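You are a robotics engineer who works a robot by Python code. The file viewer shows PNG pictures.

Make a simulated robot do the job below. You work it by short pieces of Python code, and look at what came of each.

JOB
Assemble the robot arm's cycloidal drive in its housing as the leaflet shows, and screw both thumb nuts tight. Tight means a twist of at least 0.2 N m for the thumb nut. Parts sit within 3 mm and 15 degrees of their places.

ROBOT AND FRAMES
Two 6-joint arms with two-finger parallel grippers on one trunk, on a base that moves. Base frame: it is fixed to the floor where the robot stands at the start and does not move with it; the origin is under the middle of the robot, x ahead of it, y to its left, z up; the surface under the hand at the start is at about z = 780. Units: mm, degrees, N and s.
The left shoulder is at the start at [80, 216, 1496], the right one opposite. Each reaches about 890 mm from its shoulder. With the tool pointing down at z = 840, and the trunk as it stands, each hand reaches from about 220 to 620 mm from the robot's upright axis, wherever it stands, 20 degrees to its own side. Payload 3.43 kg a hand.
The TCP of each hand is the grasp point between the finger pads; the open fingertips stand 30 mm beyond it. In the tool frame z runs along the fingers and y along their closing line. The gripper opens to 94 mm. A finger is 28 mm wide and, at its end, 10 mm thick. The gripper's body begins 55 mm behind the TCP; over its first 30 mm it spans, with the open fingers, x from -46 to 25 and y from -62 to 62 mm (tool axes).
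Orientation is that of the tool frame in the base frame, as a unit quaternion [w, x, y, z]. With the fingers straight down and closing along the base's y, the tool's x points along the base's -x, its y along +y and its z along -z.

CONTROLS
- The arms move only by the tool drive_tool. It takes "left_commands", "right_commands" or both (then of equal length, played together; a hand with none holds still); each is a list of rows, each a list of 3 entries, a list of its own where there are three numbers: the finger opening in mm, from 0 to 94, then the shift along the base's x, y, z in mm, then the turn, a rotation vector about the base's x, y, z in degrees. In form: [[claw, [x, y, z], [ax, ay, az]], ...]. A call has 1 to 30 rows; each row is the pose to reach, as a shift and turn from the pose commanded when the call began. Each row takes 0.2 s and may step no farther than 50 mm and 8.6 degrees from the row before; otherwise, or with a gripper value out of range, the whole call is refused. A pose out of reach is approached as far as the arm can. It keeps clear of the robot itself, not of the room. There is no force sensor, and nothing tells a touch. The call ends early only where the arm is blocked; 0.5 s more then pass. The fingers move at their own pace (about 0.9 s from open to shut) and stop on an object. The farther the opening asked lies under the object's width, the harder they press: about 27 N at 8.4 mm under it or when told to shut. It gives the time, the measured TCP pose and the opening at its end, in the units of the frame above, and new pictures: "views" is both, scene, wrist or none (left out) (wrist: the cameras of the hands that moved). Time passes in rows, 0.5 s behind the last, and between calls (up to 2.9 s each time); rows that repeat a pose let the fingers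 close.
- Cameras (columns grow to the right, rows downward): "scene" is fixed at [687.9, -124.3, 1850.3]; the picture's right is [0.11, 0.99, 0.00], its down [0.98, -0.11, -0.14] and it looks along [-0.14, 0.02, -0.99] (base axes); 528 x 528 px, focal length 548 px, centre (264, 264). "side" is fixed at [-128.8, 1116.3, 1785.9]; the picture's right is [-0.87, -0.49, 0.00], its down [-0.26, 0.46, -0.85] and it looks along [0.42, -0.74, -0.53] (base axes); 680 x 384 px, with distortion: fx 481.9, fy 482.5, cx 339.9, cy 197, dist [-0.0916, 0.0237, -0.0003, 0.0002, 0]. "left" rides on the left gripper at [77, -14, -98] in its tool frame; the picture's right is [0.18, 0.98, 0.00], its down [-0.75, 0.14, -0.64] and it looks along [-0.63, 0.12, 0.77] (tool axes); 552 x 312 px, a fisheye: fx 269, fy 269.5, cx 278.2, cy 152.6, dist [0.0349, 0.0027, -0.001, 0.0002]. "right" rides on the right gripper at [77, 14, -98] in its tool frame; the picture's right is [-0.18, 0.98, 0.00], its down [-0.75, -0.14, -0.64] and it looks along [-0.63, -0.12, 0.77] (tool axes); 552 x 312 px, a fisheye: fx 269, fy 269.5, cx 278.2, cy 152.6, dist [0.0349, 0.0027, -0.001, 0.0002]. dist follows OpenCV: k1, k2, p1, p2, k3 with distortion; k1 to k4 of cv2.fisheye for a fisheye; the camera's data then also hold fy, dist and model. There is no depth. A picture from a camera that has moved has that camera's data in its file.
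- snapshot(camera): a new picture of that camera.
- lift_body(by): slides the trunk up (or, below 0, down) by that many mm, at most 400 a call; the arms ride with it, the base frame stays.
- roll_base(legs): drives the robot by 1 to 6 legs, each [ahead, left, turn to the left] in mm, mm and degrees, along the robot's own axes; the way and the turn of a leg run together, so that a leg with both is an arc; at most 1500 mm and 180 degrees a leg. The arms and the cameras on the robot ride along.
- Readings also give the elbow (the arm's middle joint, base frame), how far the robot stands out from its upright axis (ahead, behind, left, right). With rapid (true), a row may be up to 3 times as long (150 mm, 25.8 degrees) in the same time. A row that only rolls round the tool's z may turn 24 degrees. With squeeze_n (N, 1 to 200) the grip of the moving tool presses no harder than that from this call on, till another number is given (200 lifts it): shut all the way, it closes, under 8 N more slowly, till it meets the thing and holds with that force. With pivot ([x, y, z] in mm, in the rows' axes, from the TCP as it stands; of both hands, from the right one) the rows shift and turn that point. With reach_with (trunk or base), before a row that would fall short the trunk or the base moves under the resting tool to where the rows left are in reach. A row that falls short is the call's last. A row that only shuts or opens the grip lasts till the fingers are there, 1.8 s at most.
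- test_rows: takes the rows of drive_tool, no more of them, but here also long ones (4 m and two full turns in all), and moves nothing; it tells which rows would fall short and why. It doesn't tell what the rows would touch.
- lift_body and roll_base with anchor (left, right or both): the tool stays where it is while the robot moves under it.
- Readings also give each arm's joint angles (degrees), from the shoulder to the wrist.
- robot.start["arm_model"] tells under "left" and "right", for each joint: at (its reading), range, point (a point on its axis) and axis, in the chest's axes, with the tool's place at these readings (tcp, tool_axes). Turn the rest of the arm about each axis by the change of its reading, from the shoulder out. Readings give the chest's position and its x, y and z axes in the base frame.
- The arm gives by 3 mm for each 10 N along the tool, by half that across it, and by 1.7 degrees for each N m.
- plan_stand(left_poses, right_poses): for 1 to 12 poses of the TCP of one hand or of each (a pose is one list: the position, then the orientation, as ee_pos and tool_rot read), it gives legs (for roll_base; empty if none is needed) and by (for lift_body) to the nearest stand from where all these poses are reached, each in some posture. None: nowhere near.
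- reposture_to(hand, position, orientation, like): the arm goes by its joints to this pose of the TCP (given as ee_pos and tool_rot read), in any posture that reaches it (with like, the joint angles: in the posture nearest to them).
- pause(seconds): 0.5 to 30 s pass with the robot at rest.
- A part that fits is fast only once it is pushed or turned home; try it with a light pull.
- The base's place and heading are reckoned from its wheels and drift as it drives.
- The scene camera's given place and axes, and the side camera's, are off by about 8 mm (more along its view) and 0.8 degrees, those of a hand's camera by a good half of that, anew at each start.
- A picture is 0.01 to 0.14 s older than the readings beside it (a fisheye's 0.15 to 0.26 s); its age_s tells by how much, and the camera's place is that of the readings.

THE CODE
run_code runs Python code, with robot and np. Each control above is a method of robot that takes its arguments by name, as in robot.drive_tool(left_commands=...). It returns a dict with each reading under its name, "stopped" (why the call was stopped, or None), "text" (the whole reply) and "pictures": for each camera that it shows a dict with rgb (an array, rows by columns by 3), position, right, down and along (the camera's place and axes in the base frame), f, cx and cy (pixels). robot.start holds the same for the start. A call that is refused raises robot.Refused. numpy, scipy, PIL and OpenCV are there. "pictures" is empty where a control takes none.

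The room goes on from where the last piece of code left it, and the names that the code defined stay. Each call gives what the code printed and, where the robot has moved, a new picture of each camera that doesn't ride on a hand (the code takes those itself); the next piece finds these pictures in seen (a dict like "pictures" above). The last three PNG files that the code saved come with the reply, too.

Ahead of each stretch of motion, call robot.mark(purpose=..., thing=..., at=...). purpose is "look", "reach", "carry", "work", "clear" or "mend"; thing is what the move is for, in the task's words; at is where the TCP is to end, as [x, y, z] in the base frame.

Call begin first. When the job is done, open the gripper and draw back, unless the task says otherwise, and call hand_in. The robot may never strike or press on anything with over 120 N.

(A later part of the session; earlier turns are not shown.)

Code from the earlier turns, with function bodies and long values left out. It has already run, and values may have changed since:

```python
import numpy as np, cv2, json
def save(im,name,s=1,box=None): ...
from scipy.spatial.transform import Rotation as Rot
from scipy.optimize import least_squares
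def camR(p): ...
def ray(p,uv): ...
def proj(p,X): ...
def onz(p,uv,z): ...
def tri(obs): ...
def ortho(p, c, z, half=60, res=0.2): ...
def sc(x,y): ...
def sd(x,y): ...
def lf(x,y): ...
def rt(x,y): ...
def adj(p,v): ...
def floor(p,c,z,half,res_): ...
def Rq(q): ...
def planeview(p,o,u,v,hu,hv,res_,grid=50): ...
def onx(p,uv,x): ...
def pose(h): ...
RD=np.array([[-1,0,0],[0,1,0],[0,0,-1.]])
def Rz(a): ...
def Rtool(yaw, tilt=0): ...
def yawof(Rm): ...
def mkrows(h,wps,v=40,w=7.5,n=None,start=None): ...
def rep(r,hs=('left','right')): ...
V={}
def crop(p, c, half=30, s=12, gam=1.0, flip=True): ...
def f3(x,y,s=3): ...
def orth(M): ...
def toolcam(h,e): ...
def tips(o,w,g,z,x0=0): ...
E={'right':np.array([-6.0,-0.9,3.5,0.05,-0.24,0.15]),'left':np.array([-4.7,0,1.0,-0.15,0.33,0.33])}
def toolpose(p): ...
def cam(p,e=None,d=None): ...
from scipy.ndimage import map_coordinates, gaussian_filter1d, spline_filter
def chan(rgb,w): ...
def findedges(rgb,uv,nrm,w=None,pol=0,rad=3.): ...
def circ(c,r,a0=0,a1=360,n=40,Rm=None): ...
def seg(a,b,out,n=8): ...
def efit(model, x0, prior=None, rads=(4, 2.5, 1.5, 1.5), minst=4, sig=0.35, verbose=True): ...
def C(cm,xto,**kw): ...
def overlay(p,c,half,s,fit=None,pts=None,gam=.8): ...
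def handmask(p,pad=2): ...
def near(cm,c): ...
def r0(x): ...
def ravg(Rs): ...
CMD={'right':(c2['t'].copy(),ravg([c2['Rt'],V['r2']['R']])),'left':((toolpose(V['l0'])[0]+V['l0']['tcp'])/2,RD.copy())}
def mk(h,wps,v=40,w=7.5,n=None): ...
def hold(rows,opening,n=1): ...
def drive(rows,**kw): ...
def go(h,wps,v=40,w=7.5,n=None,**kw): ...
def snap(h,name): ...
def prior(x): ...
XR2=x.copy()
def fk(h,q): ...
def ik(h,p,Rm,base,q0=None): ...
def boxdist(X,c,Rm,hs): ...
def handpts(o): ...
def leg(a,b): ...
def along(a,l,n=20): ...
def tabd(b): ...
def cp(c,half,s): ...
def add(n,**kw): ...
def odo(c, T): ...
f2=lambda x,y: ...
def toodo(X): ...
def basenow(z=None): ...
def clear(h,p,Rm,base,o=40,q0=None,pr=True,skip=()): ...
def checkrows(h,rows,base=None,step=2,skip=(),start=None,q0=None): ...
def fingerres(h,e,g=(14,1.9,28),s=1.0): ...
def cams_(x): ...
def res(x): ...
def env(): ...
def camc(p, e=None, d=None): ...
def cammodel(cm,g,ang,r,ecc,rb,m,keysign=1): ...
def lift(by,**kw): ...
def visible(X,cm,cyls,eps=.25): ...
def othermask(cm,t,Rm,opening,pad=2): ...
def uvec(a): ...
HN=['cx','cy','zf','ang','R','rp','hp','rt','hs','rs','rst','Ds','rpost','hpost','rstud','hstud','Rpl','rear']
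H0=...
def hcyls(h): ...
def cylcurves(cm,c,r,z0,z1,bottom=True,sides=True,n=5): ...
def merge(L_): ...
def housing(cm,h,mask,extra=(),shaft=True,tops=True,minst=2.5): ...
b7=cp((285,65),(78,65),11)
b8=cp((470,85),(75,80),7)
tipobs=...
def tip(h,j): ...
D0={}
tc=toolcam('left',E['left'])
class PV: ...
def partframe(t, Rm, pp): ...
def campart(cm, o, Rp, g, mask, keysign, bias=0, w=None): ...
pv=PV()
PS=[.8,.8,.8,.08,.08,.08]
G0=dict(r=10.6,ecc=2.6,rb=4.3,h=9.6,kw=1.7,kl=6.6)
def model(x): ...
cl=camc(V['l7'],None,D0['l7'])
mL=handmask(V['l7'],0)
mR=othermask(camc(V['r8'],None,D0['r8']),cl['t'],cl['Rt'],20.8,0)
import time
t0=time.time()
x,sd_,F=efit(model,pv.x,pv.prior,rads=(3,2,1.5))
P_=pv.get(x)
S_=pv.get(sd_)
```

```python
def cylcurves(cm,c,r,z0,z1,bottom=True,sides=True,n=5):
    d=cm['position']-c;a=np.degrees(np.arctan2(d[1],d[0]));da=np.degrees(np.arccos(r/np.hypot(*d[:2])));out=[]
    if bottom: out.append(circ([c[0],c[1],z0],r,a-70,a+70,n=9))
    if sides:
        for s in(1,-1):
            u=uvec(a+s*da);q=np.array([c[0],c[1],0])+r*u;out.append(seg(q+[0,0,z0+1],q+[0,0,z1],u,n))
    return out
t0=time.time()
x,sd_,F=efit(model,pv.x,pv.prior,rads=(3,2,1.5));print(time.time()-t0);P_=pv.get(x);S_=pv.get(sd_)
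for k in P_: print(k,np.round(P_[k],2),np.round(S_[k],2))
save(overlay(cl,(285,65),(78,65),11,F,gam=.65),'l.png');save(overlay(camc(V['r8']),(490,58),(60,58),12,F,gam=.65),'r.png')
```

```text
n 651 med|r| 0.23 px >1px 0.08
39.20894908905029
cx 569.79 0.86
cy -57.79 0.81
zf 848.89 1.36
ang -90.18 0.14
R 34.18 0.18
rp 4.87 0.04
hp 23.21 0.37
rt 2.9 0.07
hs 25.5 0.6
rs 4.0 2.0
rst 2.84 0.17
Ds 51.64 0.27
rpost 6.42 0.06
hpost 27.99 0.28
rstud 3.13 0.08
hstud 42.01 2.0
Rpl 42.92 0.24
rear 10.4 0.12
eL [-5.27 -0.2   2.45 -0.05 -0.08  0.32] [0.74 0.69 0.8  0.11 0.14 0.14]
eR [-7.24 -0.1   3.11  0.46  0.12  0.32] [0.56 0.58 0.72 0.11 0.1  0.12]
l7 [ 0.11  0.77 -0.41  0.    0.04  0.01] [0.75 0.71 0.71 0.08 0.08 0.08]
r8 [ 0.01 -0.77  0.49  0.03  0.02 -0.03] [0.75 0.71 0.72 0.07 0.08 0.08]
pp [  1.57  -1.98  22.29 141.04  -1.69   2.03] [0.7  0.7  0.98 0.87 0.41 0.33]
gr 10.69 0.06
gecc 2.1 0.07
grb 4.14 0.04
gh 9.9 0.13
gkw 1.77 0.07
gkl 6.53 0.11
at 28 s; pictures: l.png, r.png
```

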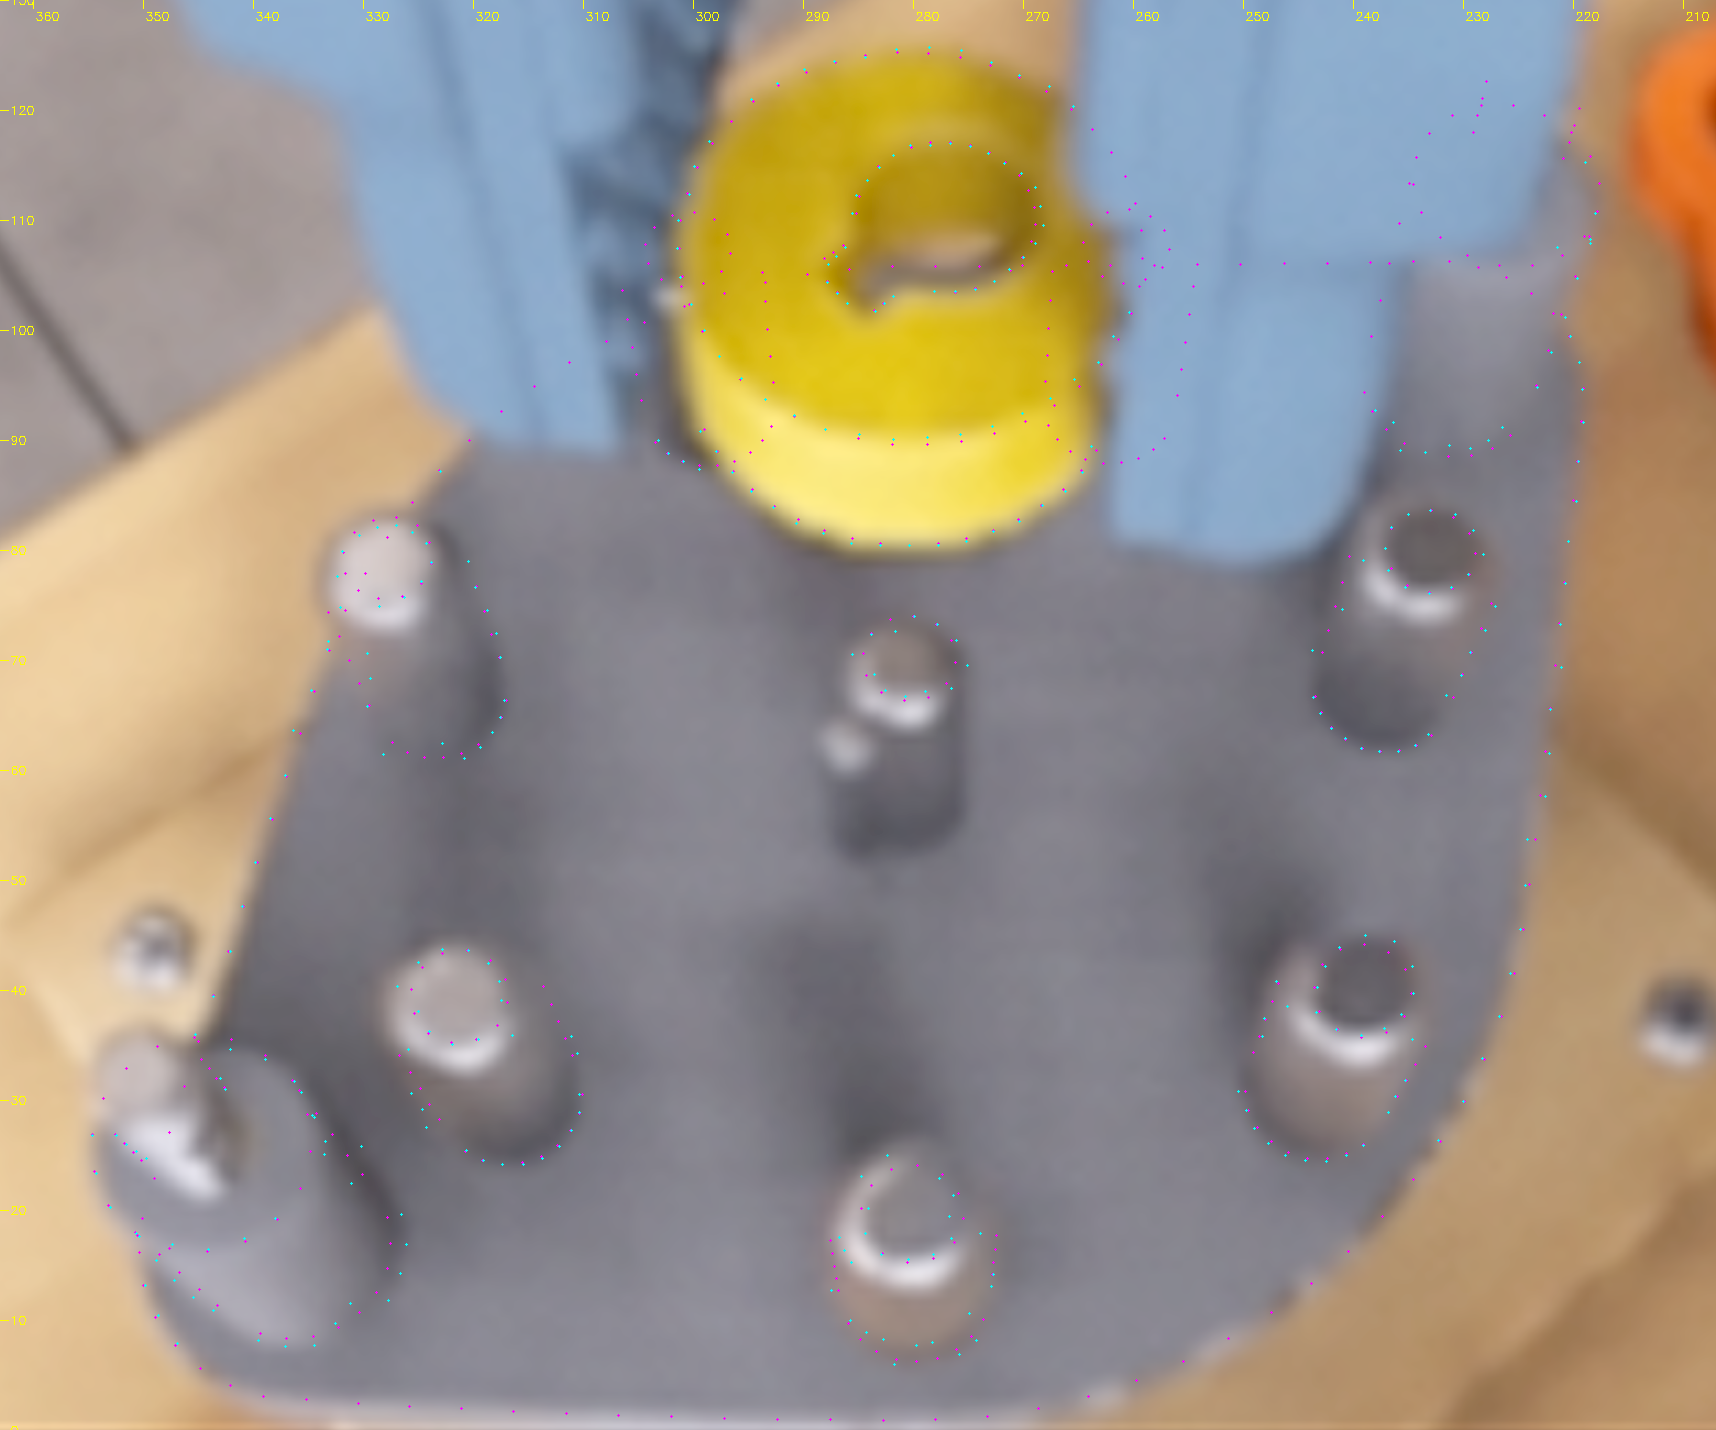

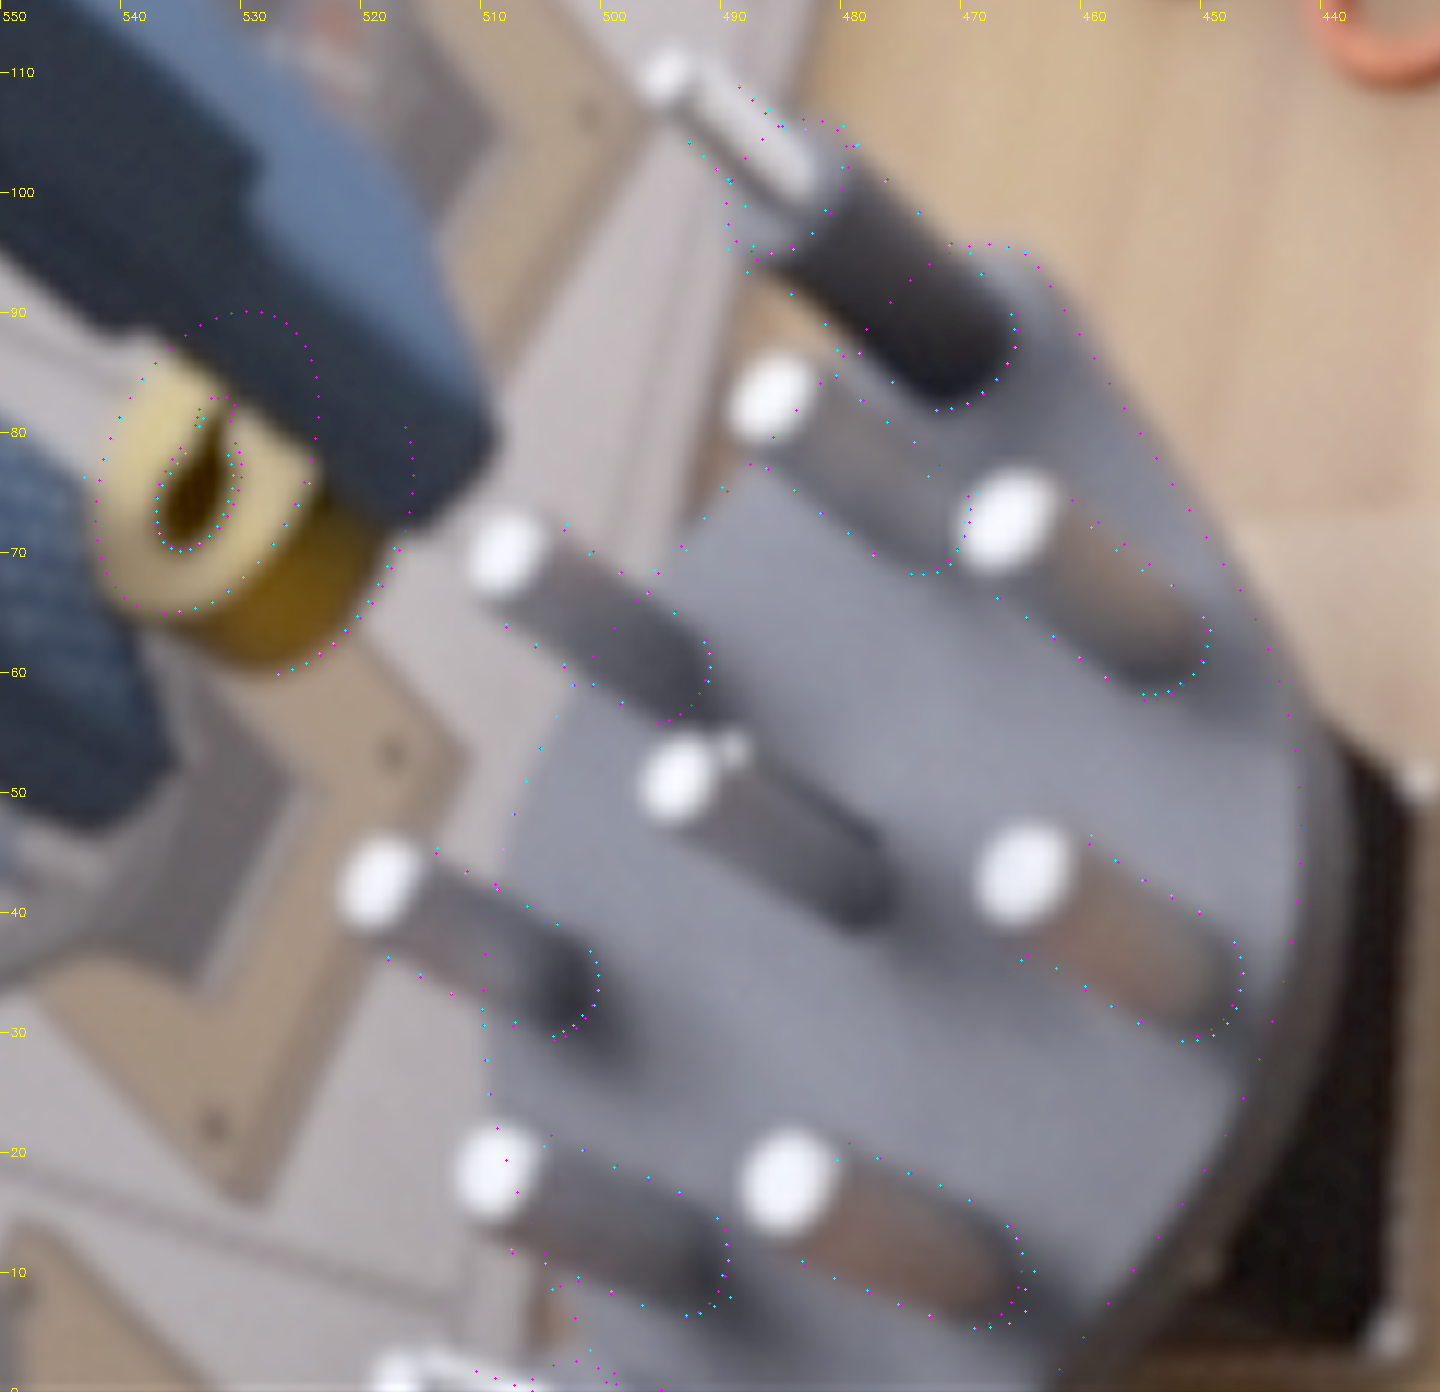

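```python
cl=camc(V['l7'],P_['eL'],P_['l7']);o_,Rp=partframe(cl['t'],cl['Rt'],P_['pp']);print('bore top',o_,'bottom',o_-Rp[:,2]*9.9,'key dir',np.degrees(np.arctan2(Rp[1,0],Rp[0,0])),'shaft',P_['cx'],P_['cy'])
PF1=P_;pv1=pv;x1=x
GAM=[1.0]
def chan(rgb,w):
    f=rgb.astype(np.float32)
    if GAM[0]!=1: f=(f/255)**GAM[0]*255
    if w is None: return f
    return (f@np.array(w,np.float32))[...,None]
# bias test on a ring of known shape at several distances: star ring outer vs inner radius
for gm in(1.0,1.6,2.2,3.0):
    GAM[0]=gm;out=[]
    for i,k in enumerate(['r0','r1','r2','r3']):
        cm=cam(V[k],XR2[:6],XR2[6+6*i:12+6*i]);y=XR2[30:];g=y[:3]+([y[21],y[22],0] if k=='r3' else 0)
        def m(x): return [C(cm,circ([x[0],x[1],g[2]],x[2],n=40),mask=V[k]['mask'],minst=1),C(cm,circ([x[3],x[4],g[2]],x[5],-50,230,n=20),minst=1)]
        xx,_,_=efit(m,[g[0],g[1],10.4,g[0]-.58,g[1]-2.45,4.1],rads=(2,1.5),verbose=False);out.append([xx[2],xx[5],np.hypot(xx[3]-xx[0],xx[4]-xx[1])])
    print(gm,np.array(out).T.round(2).tolist())
```

```text
bore top [571.15 -56.24 927.35] bottom [571.16 -56.69 917.46] key dir -88.5375889031204 shaft 569.7916195717137 -57.79114532570715
1.0 [[10.18, 10.59, 10.56, 10.35], [3.6, 3.96, 4.07, 4.16], [2.89, 2.65, 2.53, 2.52]]
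1.6 [[10.31, 10.63, 10.57, 10.34], [4.06, 4.27, 4.29, 4.36], [2.87, 2.7, 2.51, 2.52]]
2.2 [[10.42, 10.65, 10.56, 10.34], [4.36, 4.47, 4.44, 4.49], [2.91, 2.74, 2.47, 2.56]]
3.0 [[10.53, 10.67, 10.57, 10.32], [4.62, 4.65, 4.58, 4.6], [2.87, 2.74, 2.48, 2.51]]
at 28 s; pictures: none, as the robot has not moved
```

```python
def findedges(rgb,uv,nrm,w=None,pol=0,rad=3.,gam=2.4):
    s=np.arange(-rad-3,rad+3.01,.25);tg=np.stack([-nrm[:,1],nrm[:,0]],1);pr=0;im=rgb.astype(np.float32)
    for o_ in(-.6,0,.6):
        q=uv[:,None]+s[None,:,None]*nrm[:,None]+o_*tg[:,None]
        pr=pr+cv2.remap(im,q[...,0].astype(np.float32),q[...,1].astype(np.float32),cv2.INTER_CUBIC)/3
    pr=np.clip(pr,0,255);mean=pr.mean((1,2))[:,None,None]+5
    pr=(pr/mean)**gam*mean/gam     # linear light, scaled to grey levels near the local mean
    if w is not None: pr=(pr@np.array(w,np.float32))[...,None]
    g=gaussian_filter1d(pr,2.0,axis=1,order=1,mode='nearest')*4
    g=np.linalg.norm(g,axis=2) if pol==0 else pol*g[...,0]
    ismax=np.zeros_like(g,bool);ismax[:,1:-1]=(g[:,1:-1]>=g[:,:-2])&(g[:,1:-1]>g[:,2:])
    sc_=np.where(ismax&(np.abs(s)<=rad),g*np.exp(-.5*(s/rad)**2),-1);i=np.clip(sc_.argmax(1),1,len(s)-2);k=np.arange(len(uv))
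    a,b,c=g[k,i-1],g[k,i],g[k,i+1];d=s[i]+.25*np.clip(.5*(a-c)/np.minimum(a-2*b+c,-1e-9),-1,1)
    st=np.where(sc_[k,i]>0,b,0);H,Wd=im.shape[:2]
    return d,np.where((uv[:,0]>3)&(uv[:,0]<Wd-4)&(uv[:,1]>3)&(uv[:,1]<H-4),st,0)
INNER=[False];_visible=visible
def visible(X,cm,cyls,eps=.25): return np.ones(len(X),bool) if INNER[0] else _visible(X,cm,cyls,eps)
def efit(model,x0,prior=None,rads=(3,2,1.5),minst=3,sig=.35,verbose=True):
    x=np.array(x0,float)
    for rad in rads:
        obs=[];INNER[0]=False
        for c in model(x):
            uv=proj(c['cam'],c['X']);tg=proj(c['cam'],c['X']+.05*c['T'])-uv;tg/=np.linalg.norm(tg,axis=1,keepdims=True)
            n=np.stack([tg[:,1],-tg[:,0]],1);n*=np.sign(np.sum(n*(proj(c['cam'],c['X']+.05*c['O'])-uv),1))[:,None]
            d,st=findedges(c['cam']['rgb'],uv,n,c.get('w'),c.get('pol',0),rad);ok=st>c.get('minst',minst)
            if c.get('mask') is not None:
                ii=np.clip(np.round(uv).astype(int),0,np.array(c['mask'].shape[::-1])-1);ok&=~c['mask'][ii[:,1],ii[:,0]]
            if c.get('ok') is not None: ok&=c['ok']
            obs.append((uv+d[:,None]*n,n,ok))
        INNER[0]=True
        def raw(x): return np.concatenate([(np.sum((proj(c['cam'],c['X'])-q)*n,1)/sig*c.get('wt',1))[ok] for c,(q,n,ok) in zip(model(x),obs)])
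        for it in range(2):
            r0=raw(x);p0=prior(x) if prior else np.zeros(0);I=np.eye(len(x))*1e-3
            J=np.array([(raw(x+e)-r0)/1e-3 for e in I]).T;Jp=np.array([(prior(x+e)-p0)/1e-3 for e in I]).T if prior else np.zeros((0,len(x)))
            dx=np.zeros(len(x))
            for k in range(12):
                r=r0+J@dx;w_=1/(1+r*r/2) if k else 1/(1+r*r/20);A=J.T@(w_[:,None]*J)+Jp.T@Jp+1e-6*np.eye(len(x));dx=-np.linalg.solve(A,J.T@(w_*r0)+Jp.T@p0)
            x=x+dx
            if np.abs(dx).max()<.3: break
    INNER[0]=False;cov=np.linalg.inv(A);efit.cov=cov
    M=model(x);rr=np.concatenate([np.sum((proj(c['cam'],c['X'])-q)*n,1)[ok] for c,(q,n,ok) in zip(M,obs)])
    if verbose: print('n',len(rr),'med|r| %.2f px'%np.median(np.abs(rr)),'>1px %.2f'%np.mean(np.abs(rr)>1))
    return x,np.sqrt(np.diag(cov)),(M,obs)
pv.s[pv.n['pp'].start+4]=pv.s[pv.n['pp'].start+5]=.4;pv.s[pv.n['gecc']]=.05;pv.m[pv.n['gecc']]=2.5
t0=time.time()
x,sd_,F=efit(model,x1,pv.prior,rads=(2,1.5,1.2));print(time.time()-t0);P_=pv.get(x);S_=pv.get(sd_)
print({k:np.round(P_[k],2).tolist() for k in P_})
cl=camc(V['l7'],P_['eL'],P_['l7']);o_,Rp=partframe(cl['t'],cl['Rt'],P_['pp']);print('bore top',o_,'bottom',o_-Rp[:,2]*9.9,'key dir',np.degrees(np.arctan2(Rp[1,0],Rp[0,0])),'shaft',P_['cx'],P_['cy'],'tcp',cl['t'],CMD['left'][0])
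cr=camc(V['r8'],P_['eR'],P_['r8'])
kt,e=tri([(cl,np.array([281+18-283/22,64+18-441/22])),(cr,cp((490,58),(60,58),12)(732,750))]);d=kt-[P_['cx'],P_['cy'],P_['zf']];print('key top',d,e,np.degrees(np.arctan2(d[1],d[0])))
print('shaft top',tri([(cl,b7(905,662)),(cr,b8(361,799))]),'stud',tri([(cl,b7(140,1072)),(cr,b8(355,388))]))
save(overlay(cl,(285,65),(78,65),11,F,gam=.65),'l.png')
```

```text
n 614 med|r| 0.21 px >1px 0.02
2.919132709503174
{'cx': 569.95, 'cy': -58.25, 'zf': 847.98, 'ang': -90.14, 'R': 34.35, 'rp': 5.14, 'hp': 23.24, 'rt': 2.9, 'hs': 25.64, 'rs': 4.0, 'rst': 2.77, 'Ds': 51.5, 'rpost': 6.96, 'hpost': 28.77, 'rstud': 3.15, 'hstud': 42.0, 'Rpl': 43.34, 'rear': 11.04, 'eL': [-5.15, -0.34, 2.14, -0.12, 0.1, 0.37], 'eR': [-7.23, -0.21, 3.21, 0.47, 0.06, 0.3], 'l7': [0.29, 0.79, -0.25, -0.04, 0.04, 0.0], 'r8': [-0.19, -0.76, 0.39, 0.01, 0.02, -0.03], 'pp': [1.4, -2.08, 22.75, 140.22, -0.57, 0.46], 'gr': 10.66, 'gecc': 2.38, 'grb': 4.24, 'gh': 10.38, 'gkw': 1.92, 'gkl': 6.89}
bore top [571.3  -56.05 927.04] bottom [571.28 -56.17 917.14] key dir -89.3606597702325 shaft 569.9492506803823 -58.249076939613566 tcp [568.81 -56.33 949.8 ] [568.21 -57.18 950.  ]
key top [ 0.43 -5.25 19.66] [0.1, 0.1] -85.34453946074609
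shaft top (array([570.11, -58.37, 873.6 ]), [0.0, 0.0]) stud (array([ 570.32, -109.72,  893.19]), [0.0, 0.0])
at 28 s; pictures: l.png
```

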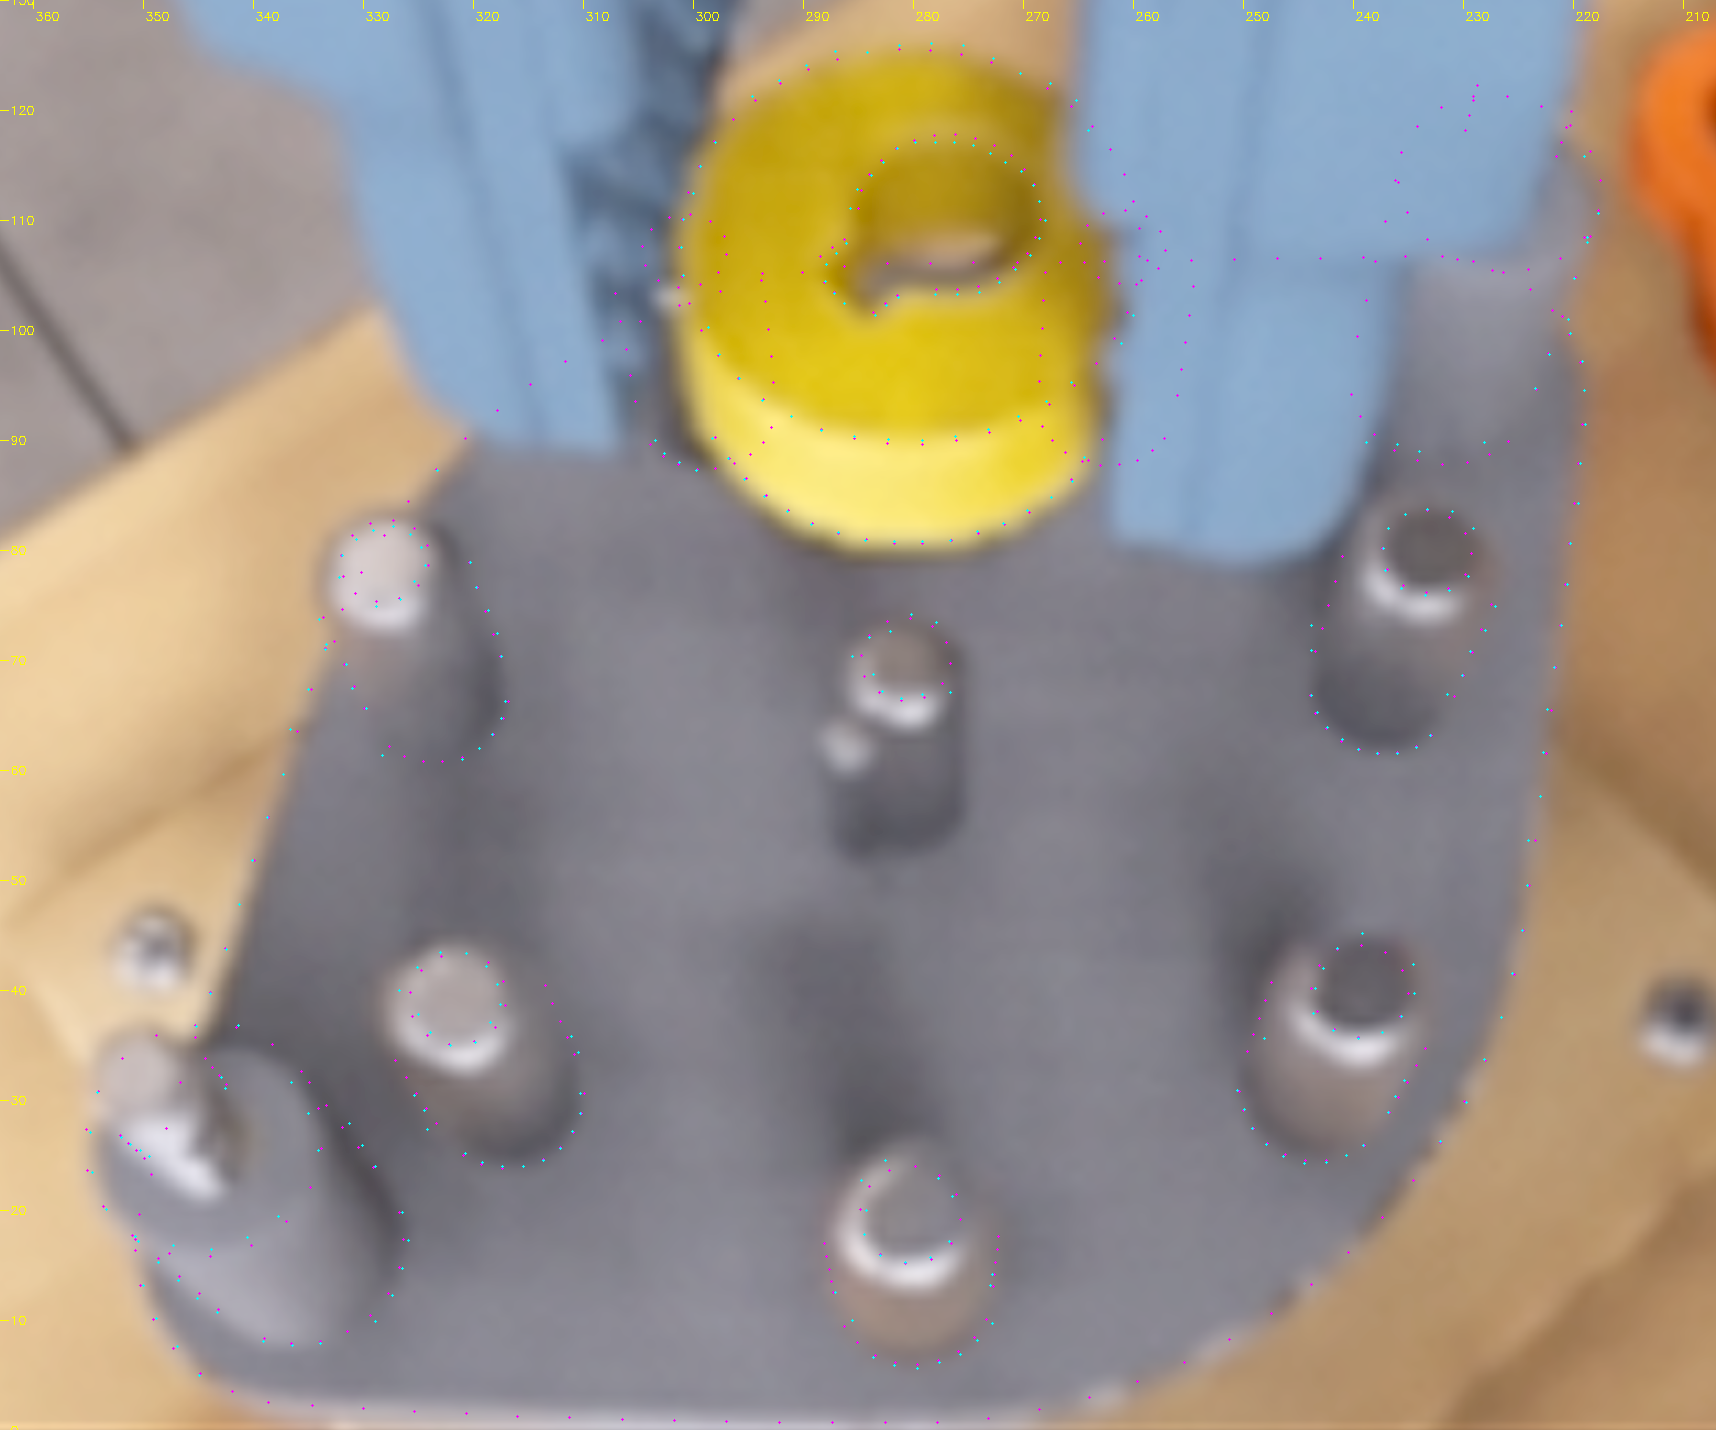

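```python
HP={k:float(P_[k]) for k in HN};HP['hstud']=45.2;E['left']=P_['eL'].copy();E['right']=P_['eR'].copy();PPy=P_['pp'].copy();GY={k:float(P_['g'+k]) for k in G0}
DR=P_['r8'].copy();DL=P_['l7'].copy()
def nudge(h,d,yaw=0,op=None,n=None,v=20,**kw):
    return go(h,[(CMD[h][0]+d,Rz(yaw)@CMD[h][1],op)],v=v,n=n,**kw)
nudge('left',[-1.25,-2.15,-40],0.2,n=3)
snap('left','l8');snap('right','r9')
def heldfit(kL,kR,hand,pp0,part,pps=(.5,.5,.5,1,.4,.4),extra=None,rads=(3,2,1.3),d0=None,tops=True,shaft=False,occ=None,more=None):
    # joint fit of both hand poses (to the fixed housing) and of the part held by `hand`
    pv=PV();ks={'left':kL,'right':kR};ks={h:k for h,k in ks.items() if k}
    for h,k in ks.items(): pv.add(h,(d0 or {}).get(h,DL if h=='left' else DR),[1.5,1.5,1.2,.12,.12,.15])
    pv.add('pp',pp0,pps)
    c0={h:camc(V[k],None,pv.get(np.array(pv.x))[h]) for h,k in ks.items()};mk_={}
    for h,k in ks.items():
        mk_[h]=handmask(V[k],0) if h==hand else othermask(c0[h],c0[hand]['t'],c0[hand]['Rt'],V[ks[hand]]['open'],0)|V[k]['mask']
    def model(x):
        Q=pv.get(x);cs={h:camc(V[k],None,Q[h]) for h,k in ks.items()};o,Rp=partframe(cs[hand]['t'],cs[hand]['Rt'],Q['pp']);out=[]
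        ex=list(occ(o,Rp))+list(extra or [])
        for h in ks:
            out+=housing(cs[h],HP,mk_[h],ex,tops=tops and h==hand,shaft=shaft)+part(cs[h],o,Rp,mk_[h])
            if more: out+=more(cs[h],mk_[h],list(occ(o,Rp)))
        return out
    x,sd_,F=efit(model,pv.x,pv.prior,rads=rads);Q=pv.get(x);cs={h:camc(V[k],None,Q[h]) for h,k in ks.items()};o,Rp=partframe(cs[hand]['t'],cs[hand]['Rt'],Q['pp'])
    print({k:np.round(v,2).tolist() for k,v in Q.items()});print('part',o,'rel. shaft',o-[HP['cx'],HP['cy'],HP['zf']],'dir %.2f'%np.degrees(np.arctan2(Rp[1,0],Rp[0,0])),'axis',np.degrees(Rp[:2,2]),'tcp',cs[hand]['t'],'cmd',V[ks[hand]]['cmd'][0])
    return Q,cs,o,Rp,F
def occcam(sign,g):
    def f(o,Rp): c=o-sign*g['ecc']*Rp[:,0];return [(c[0],c[1],g['r']+.8,o[2]-g['h']-.5,o[2]+.5)]
    return f
Q,cs,o_,Rp,F=heldfit('l8','r9','left',PPy,lambda cm,o,Rp,m:campart(cm,o,Rp,GY,m,-1),occ=occcam(-1,GY))
save(overlay(cs['left'],(285,90),(85,65),10,F,gam=.65),'l.png');save(overlay(cs['right'],(490,58),(60,58),10,F,gam=.65),'r.png')
```

```text
left [566.3 -59.4 910.4] yaw 130.46 z-axis [-0.06  0.15] open 20.8 J [-30.3, 30.1, 0.0, 51.8, 0.0, -82.0, -109.1] t 29.4
  read-cmd [-0.66 -0.07  0.4 ] [ 0.15  0.06 -0.04]
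n 505 med|r| 0.24 px >1px 0.06
{'left': [0.39, 0.45, 1.26, 0.03, -0.01, 0.06], 'right': [0.09, -0.71, 0.41, -0.07, 0.07, -0.01], 'pp': [1.16, -2.01, 23.35, 140.33, -0.86, 0.55]}
part [569.99 -58.22 887.71] rel. shaft [ 0.04  0.03 39.73] dir -89.16 axis [0.27 0.88] tcp [567.7  -58.68 911.06] cmd [566.96 -59.33 910.  ]
at 29 s; pictures: scene, side, l.png, r.png
```

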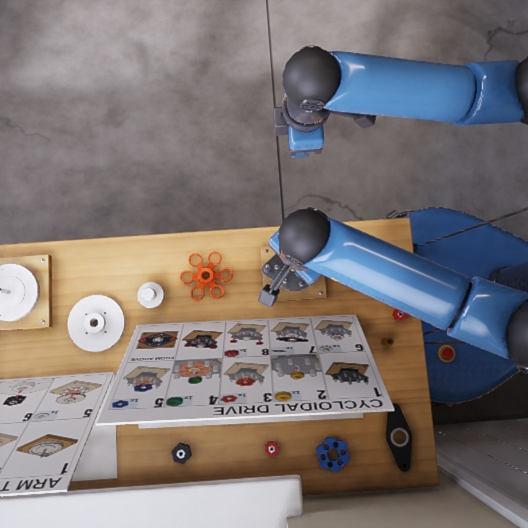

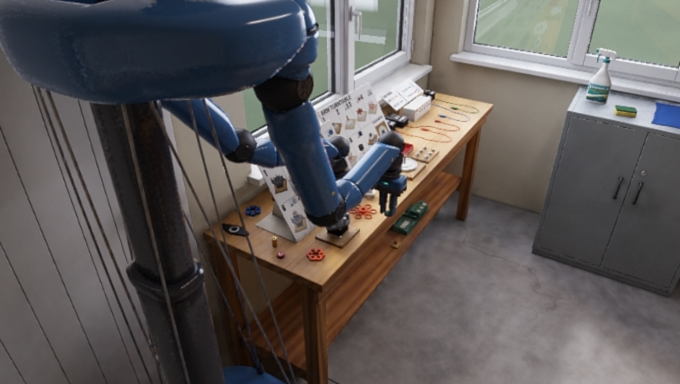

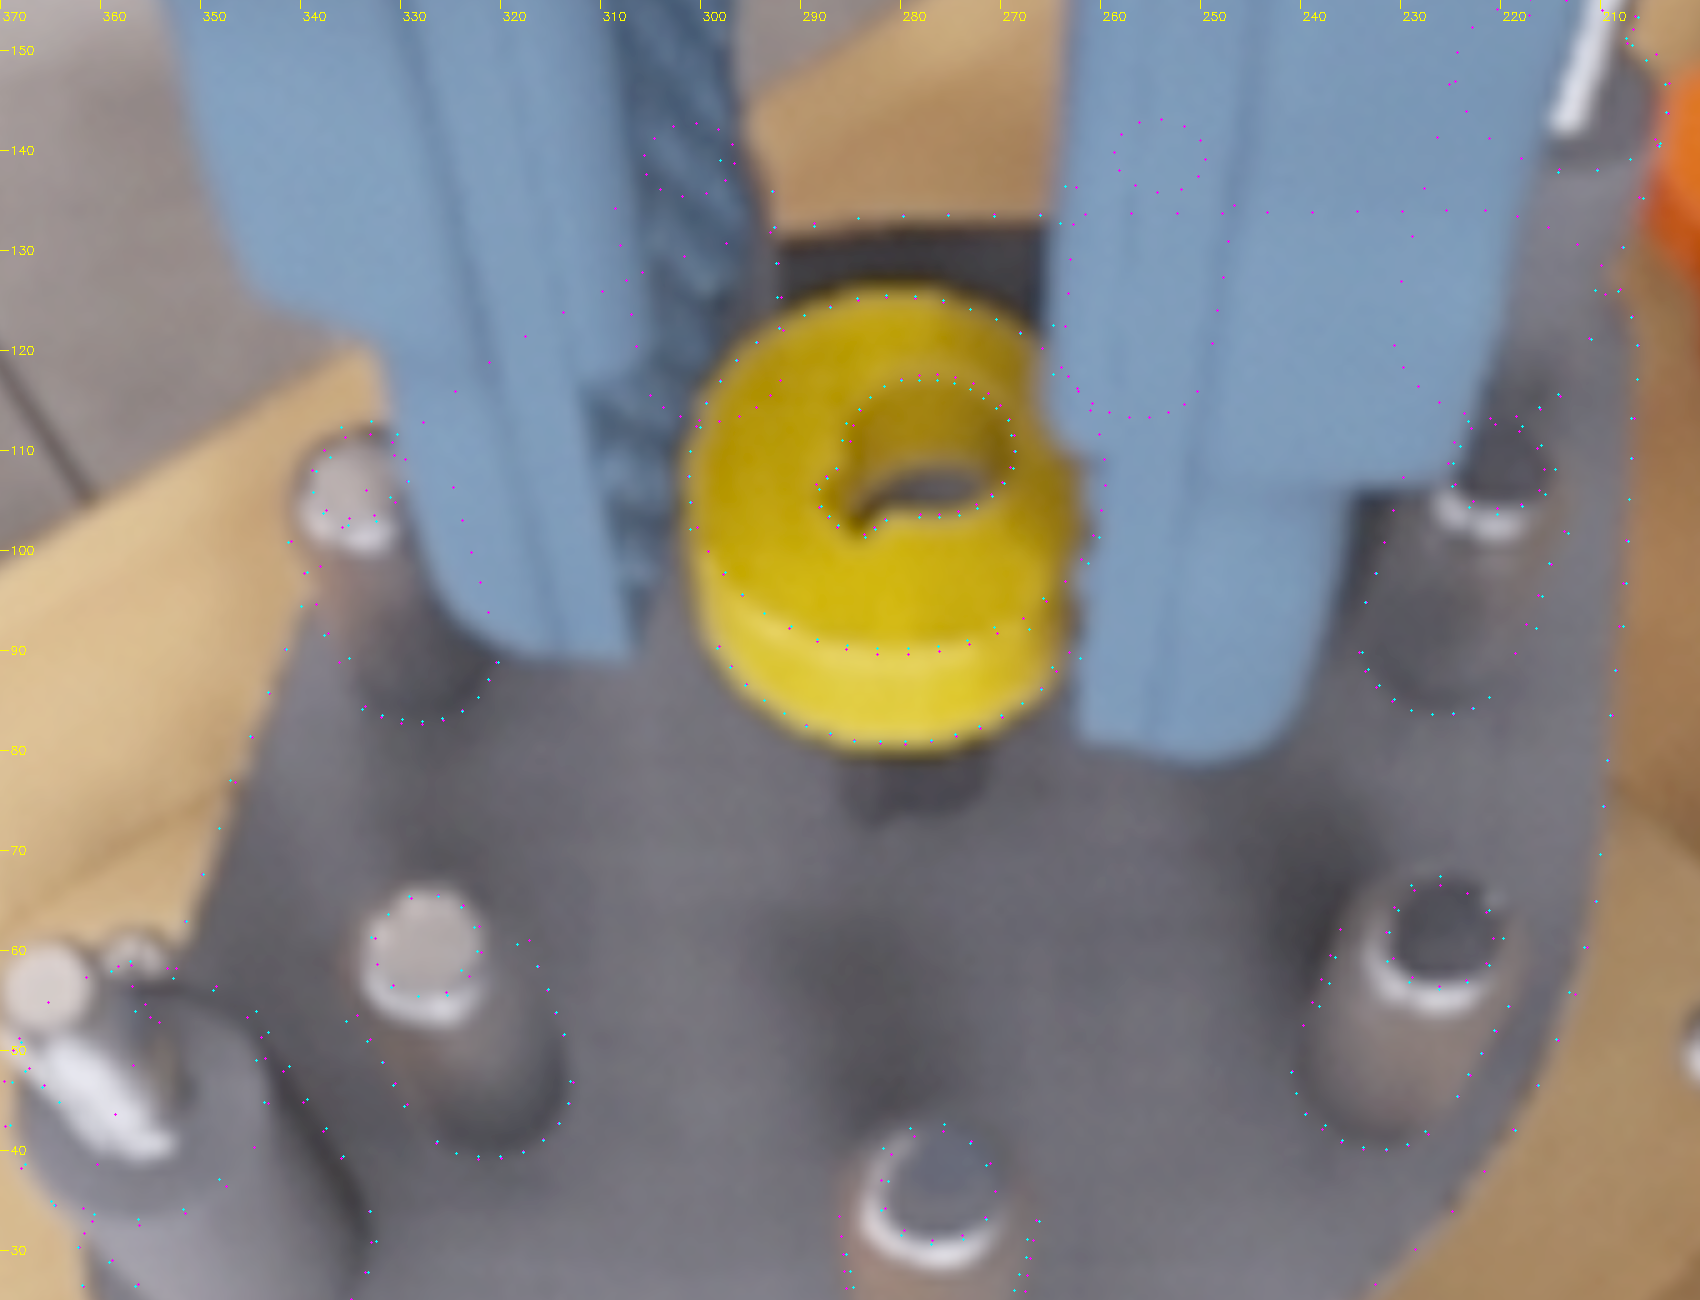

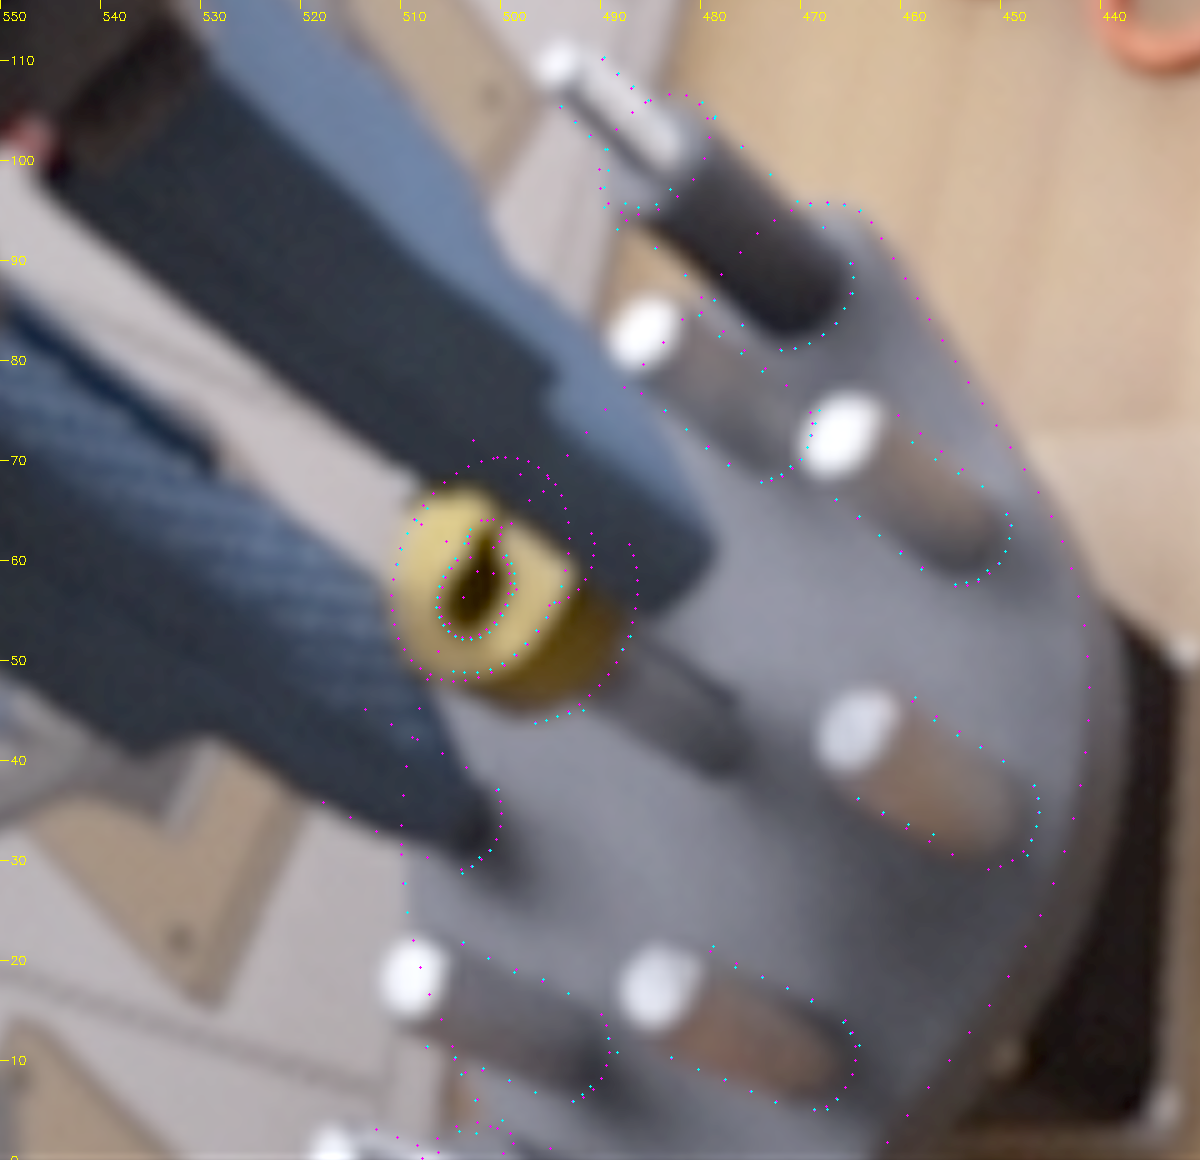

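```python
nudge('left',[0,0,-14.5],0,n=4)
snap('left','l9');snap('right','r10')
Q,cs,o_,Rp,F=heldfit('l9','r10','left',Q['pp'],lambda cm,o,Rp,m:campart(cm,o,Rp,GY,m,-1),occ=occcam(-1,GY))
save(np.hstack([overlay(cs['left'],(280,100),(50,45),10,F,gam=.65),overlay(cs['right'],(490,50),(40,45),10,F,gam=.65)]),'l.png')
```

```text
left [565.8 -60.1 895.7] yaw 130.46 z-axis [0.1  0.21] open 20.8 J [-30.3, 31.4, 0.0, 47.0, 0.0, -78.5, -109.2] t 30.5
  read-cmd [-1.16 -0.77  0.2 ] [ 0.21 -0.1  -0.04]
n 480 med|r| 0.27 px >1px 0.07
{'left': [0.81, 0.59, 1.48, -0.11, -0.04, -0.1], 'right': [0.08, -0.58, 0.52, -0.11, 0.05, 0.02], 'pp': [1.36, -2.12, 22.92, 140.5, -1.19, 0.42]}
part [570.25 -58.43 874.15] rel. shaft [ 0.3  -0.18 26.17] dir -89.07 axis [0.49 1.13] tcp [567.71 -58.75 897.07] cmd [566.96 -59.33 895.5 ]
at 30 s; pictures: scene, side, l.png
```

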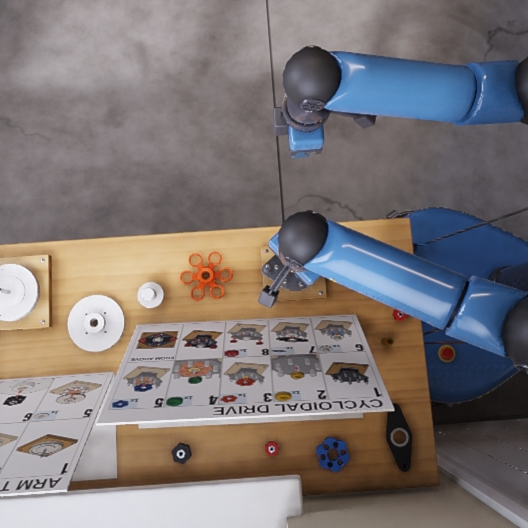

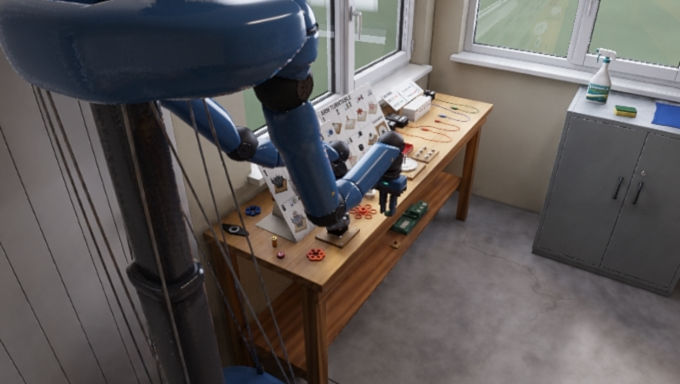

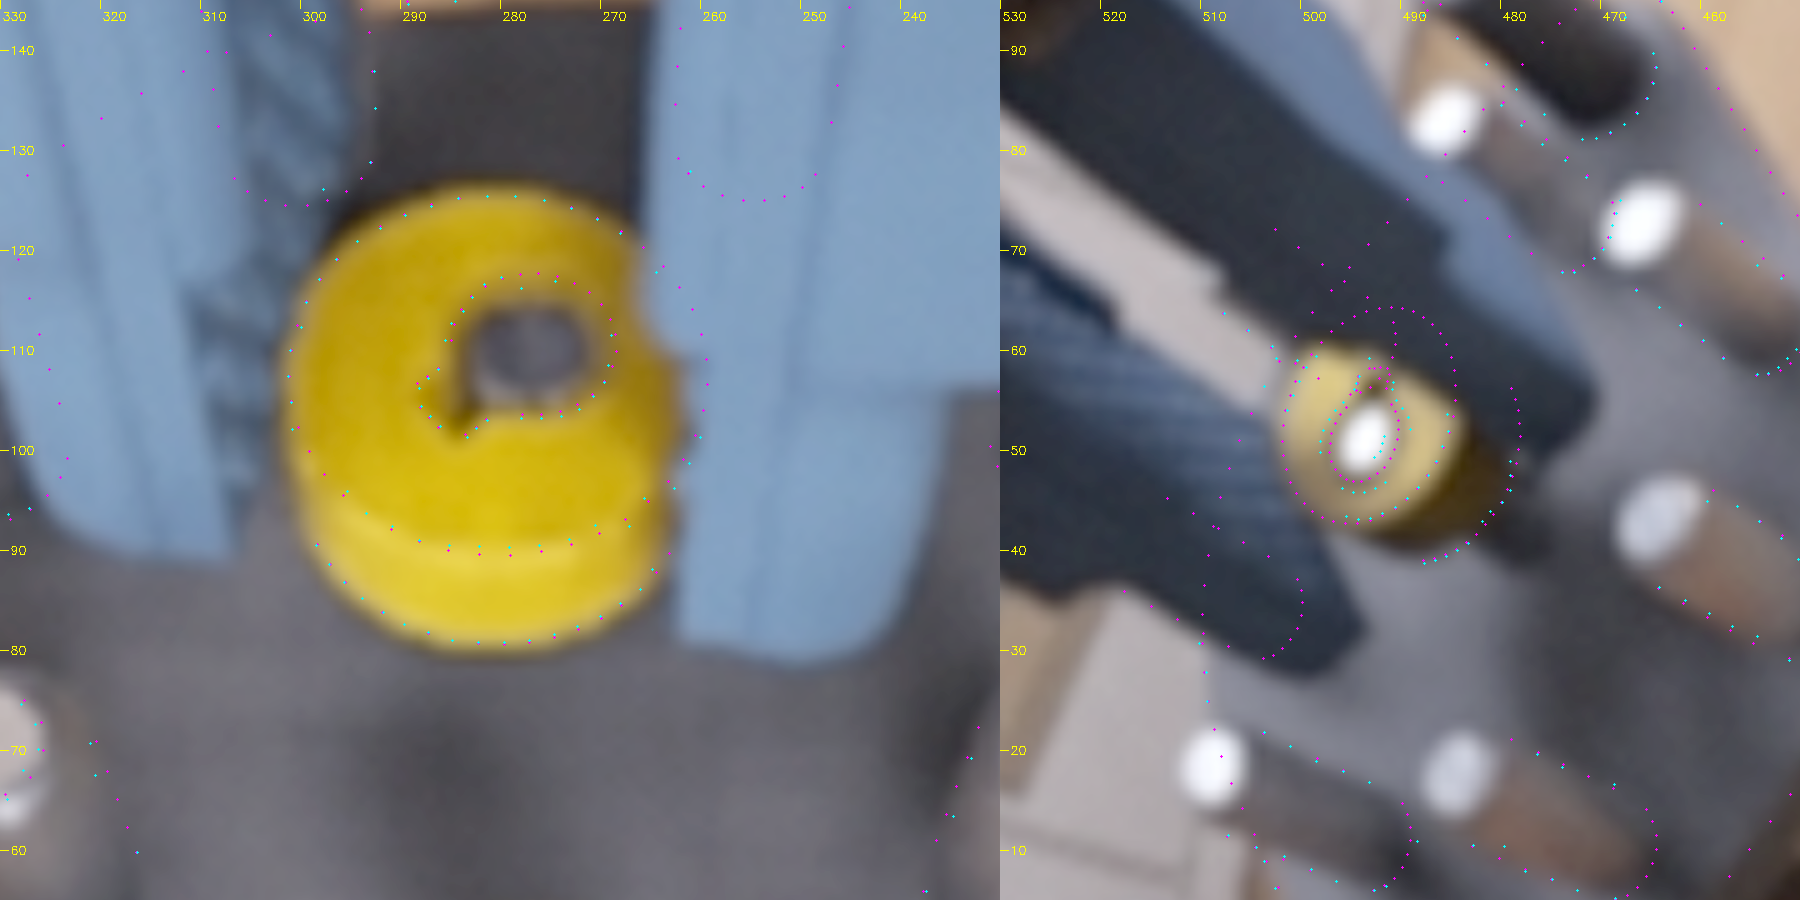

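```python
nudge('left',[0,0,-16.6],0,n=4)
snap('left','l10');snap('right','r11')
Q,cs,o_,Rp,F=heldfit('l10','r11','left',Q['pp'],lambda cm,o,Rp,m:campart(cm,o,Rp,GY,m,-1)[:2],occ=occcam(-1,GY))
save(np.hstack([overlay(cs['left'],(280,100),(50,45),10,F,gam=.65),overlay(cs['right'],(480,50),(40,45),10,F,gam=.65)]),'l.png')
```

```text
left [567.3 -58.6 881.4] yaw 130.46 z-axis [ 0.1  -0.05] open 20.8 J [-30.3, 33.0, 0.0, 41.4, -0.1, -74.5, -109.1] t 31.6
  read-cmd [0.34 0.73 2.5 ] [-0.05 -0.1  -0.04]
n 421 med|r| 0.26 px >1px 0.08
{'left': [0.09, -0.08, 1.36, -0.15, -0.01, 0.09], 'right': [0.19, -1.0, 1.14, -0.06, 0.05, 0.08], 'pp': [1.32, -2.11, 22.97, 140.48, -1.25, 0.18]}
part [570.13 -58.55 858.53] rel. shaft [ 0.18 -0.3  10.55] dir -89.00 axis [0.74 1.18] tcp [567.63 -58.83 881.5 ] cmd [566.96 -59.33 878.9 ]
at 32 s; pictures: scene, side, l.png
```

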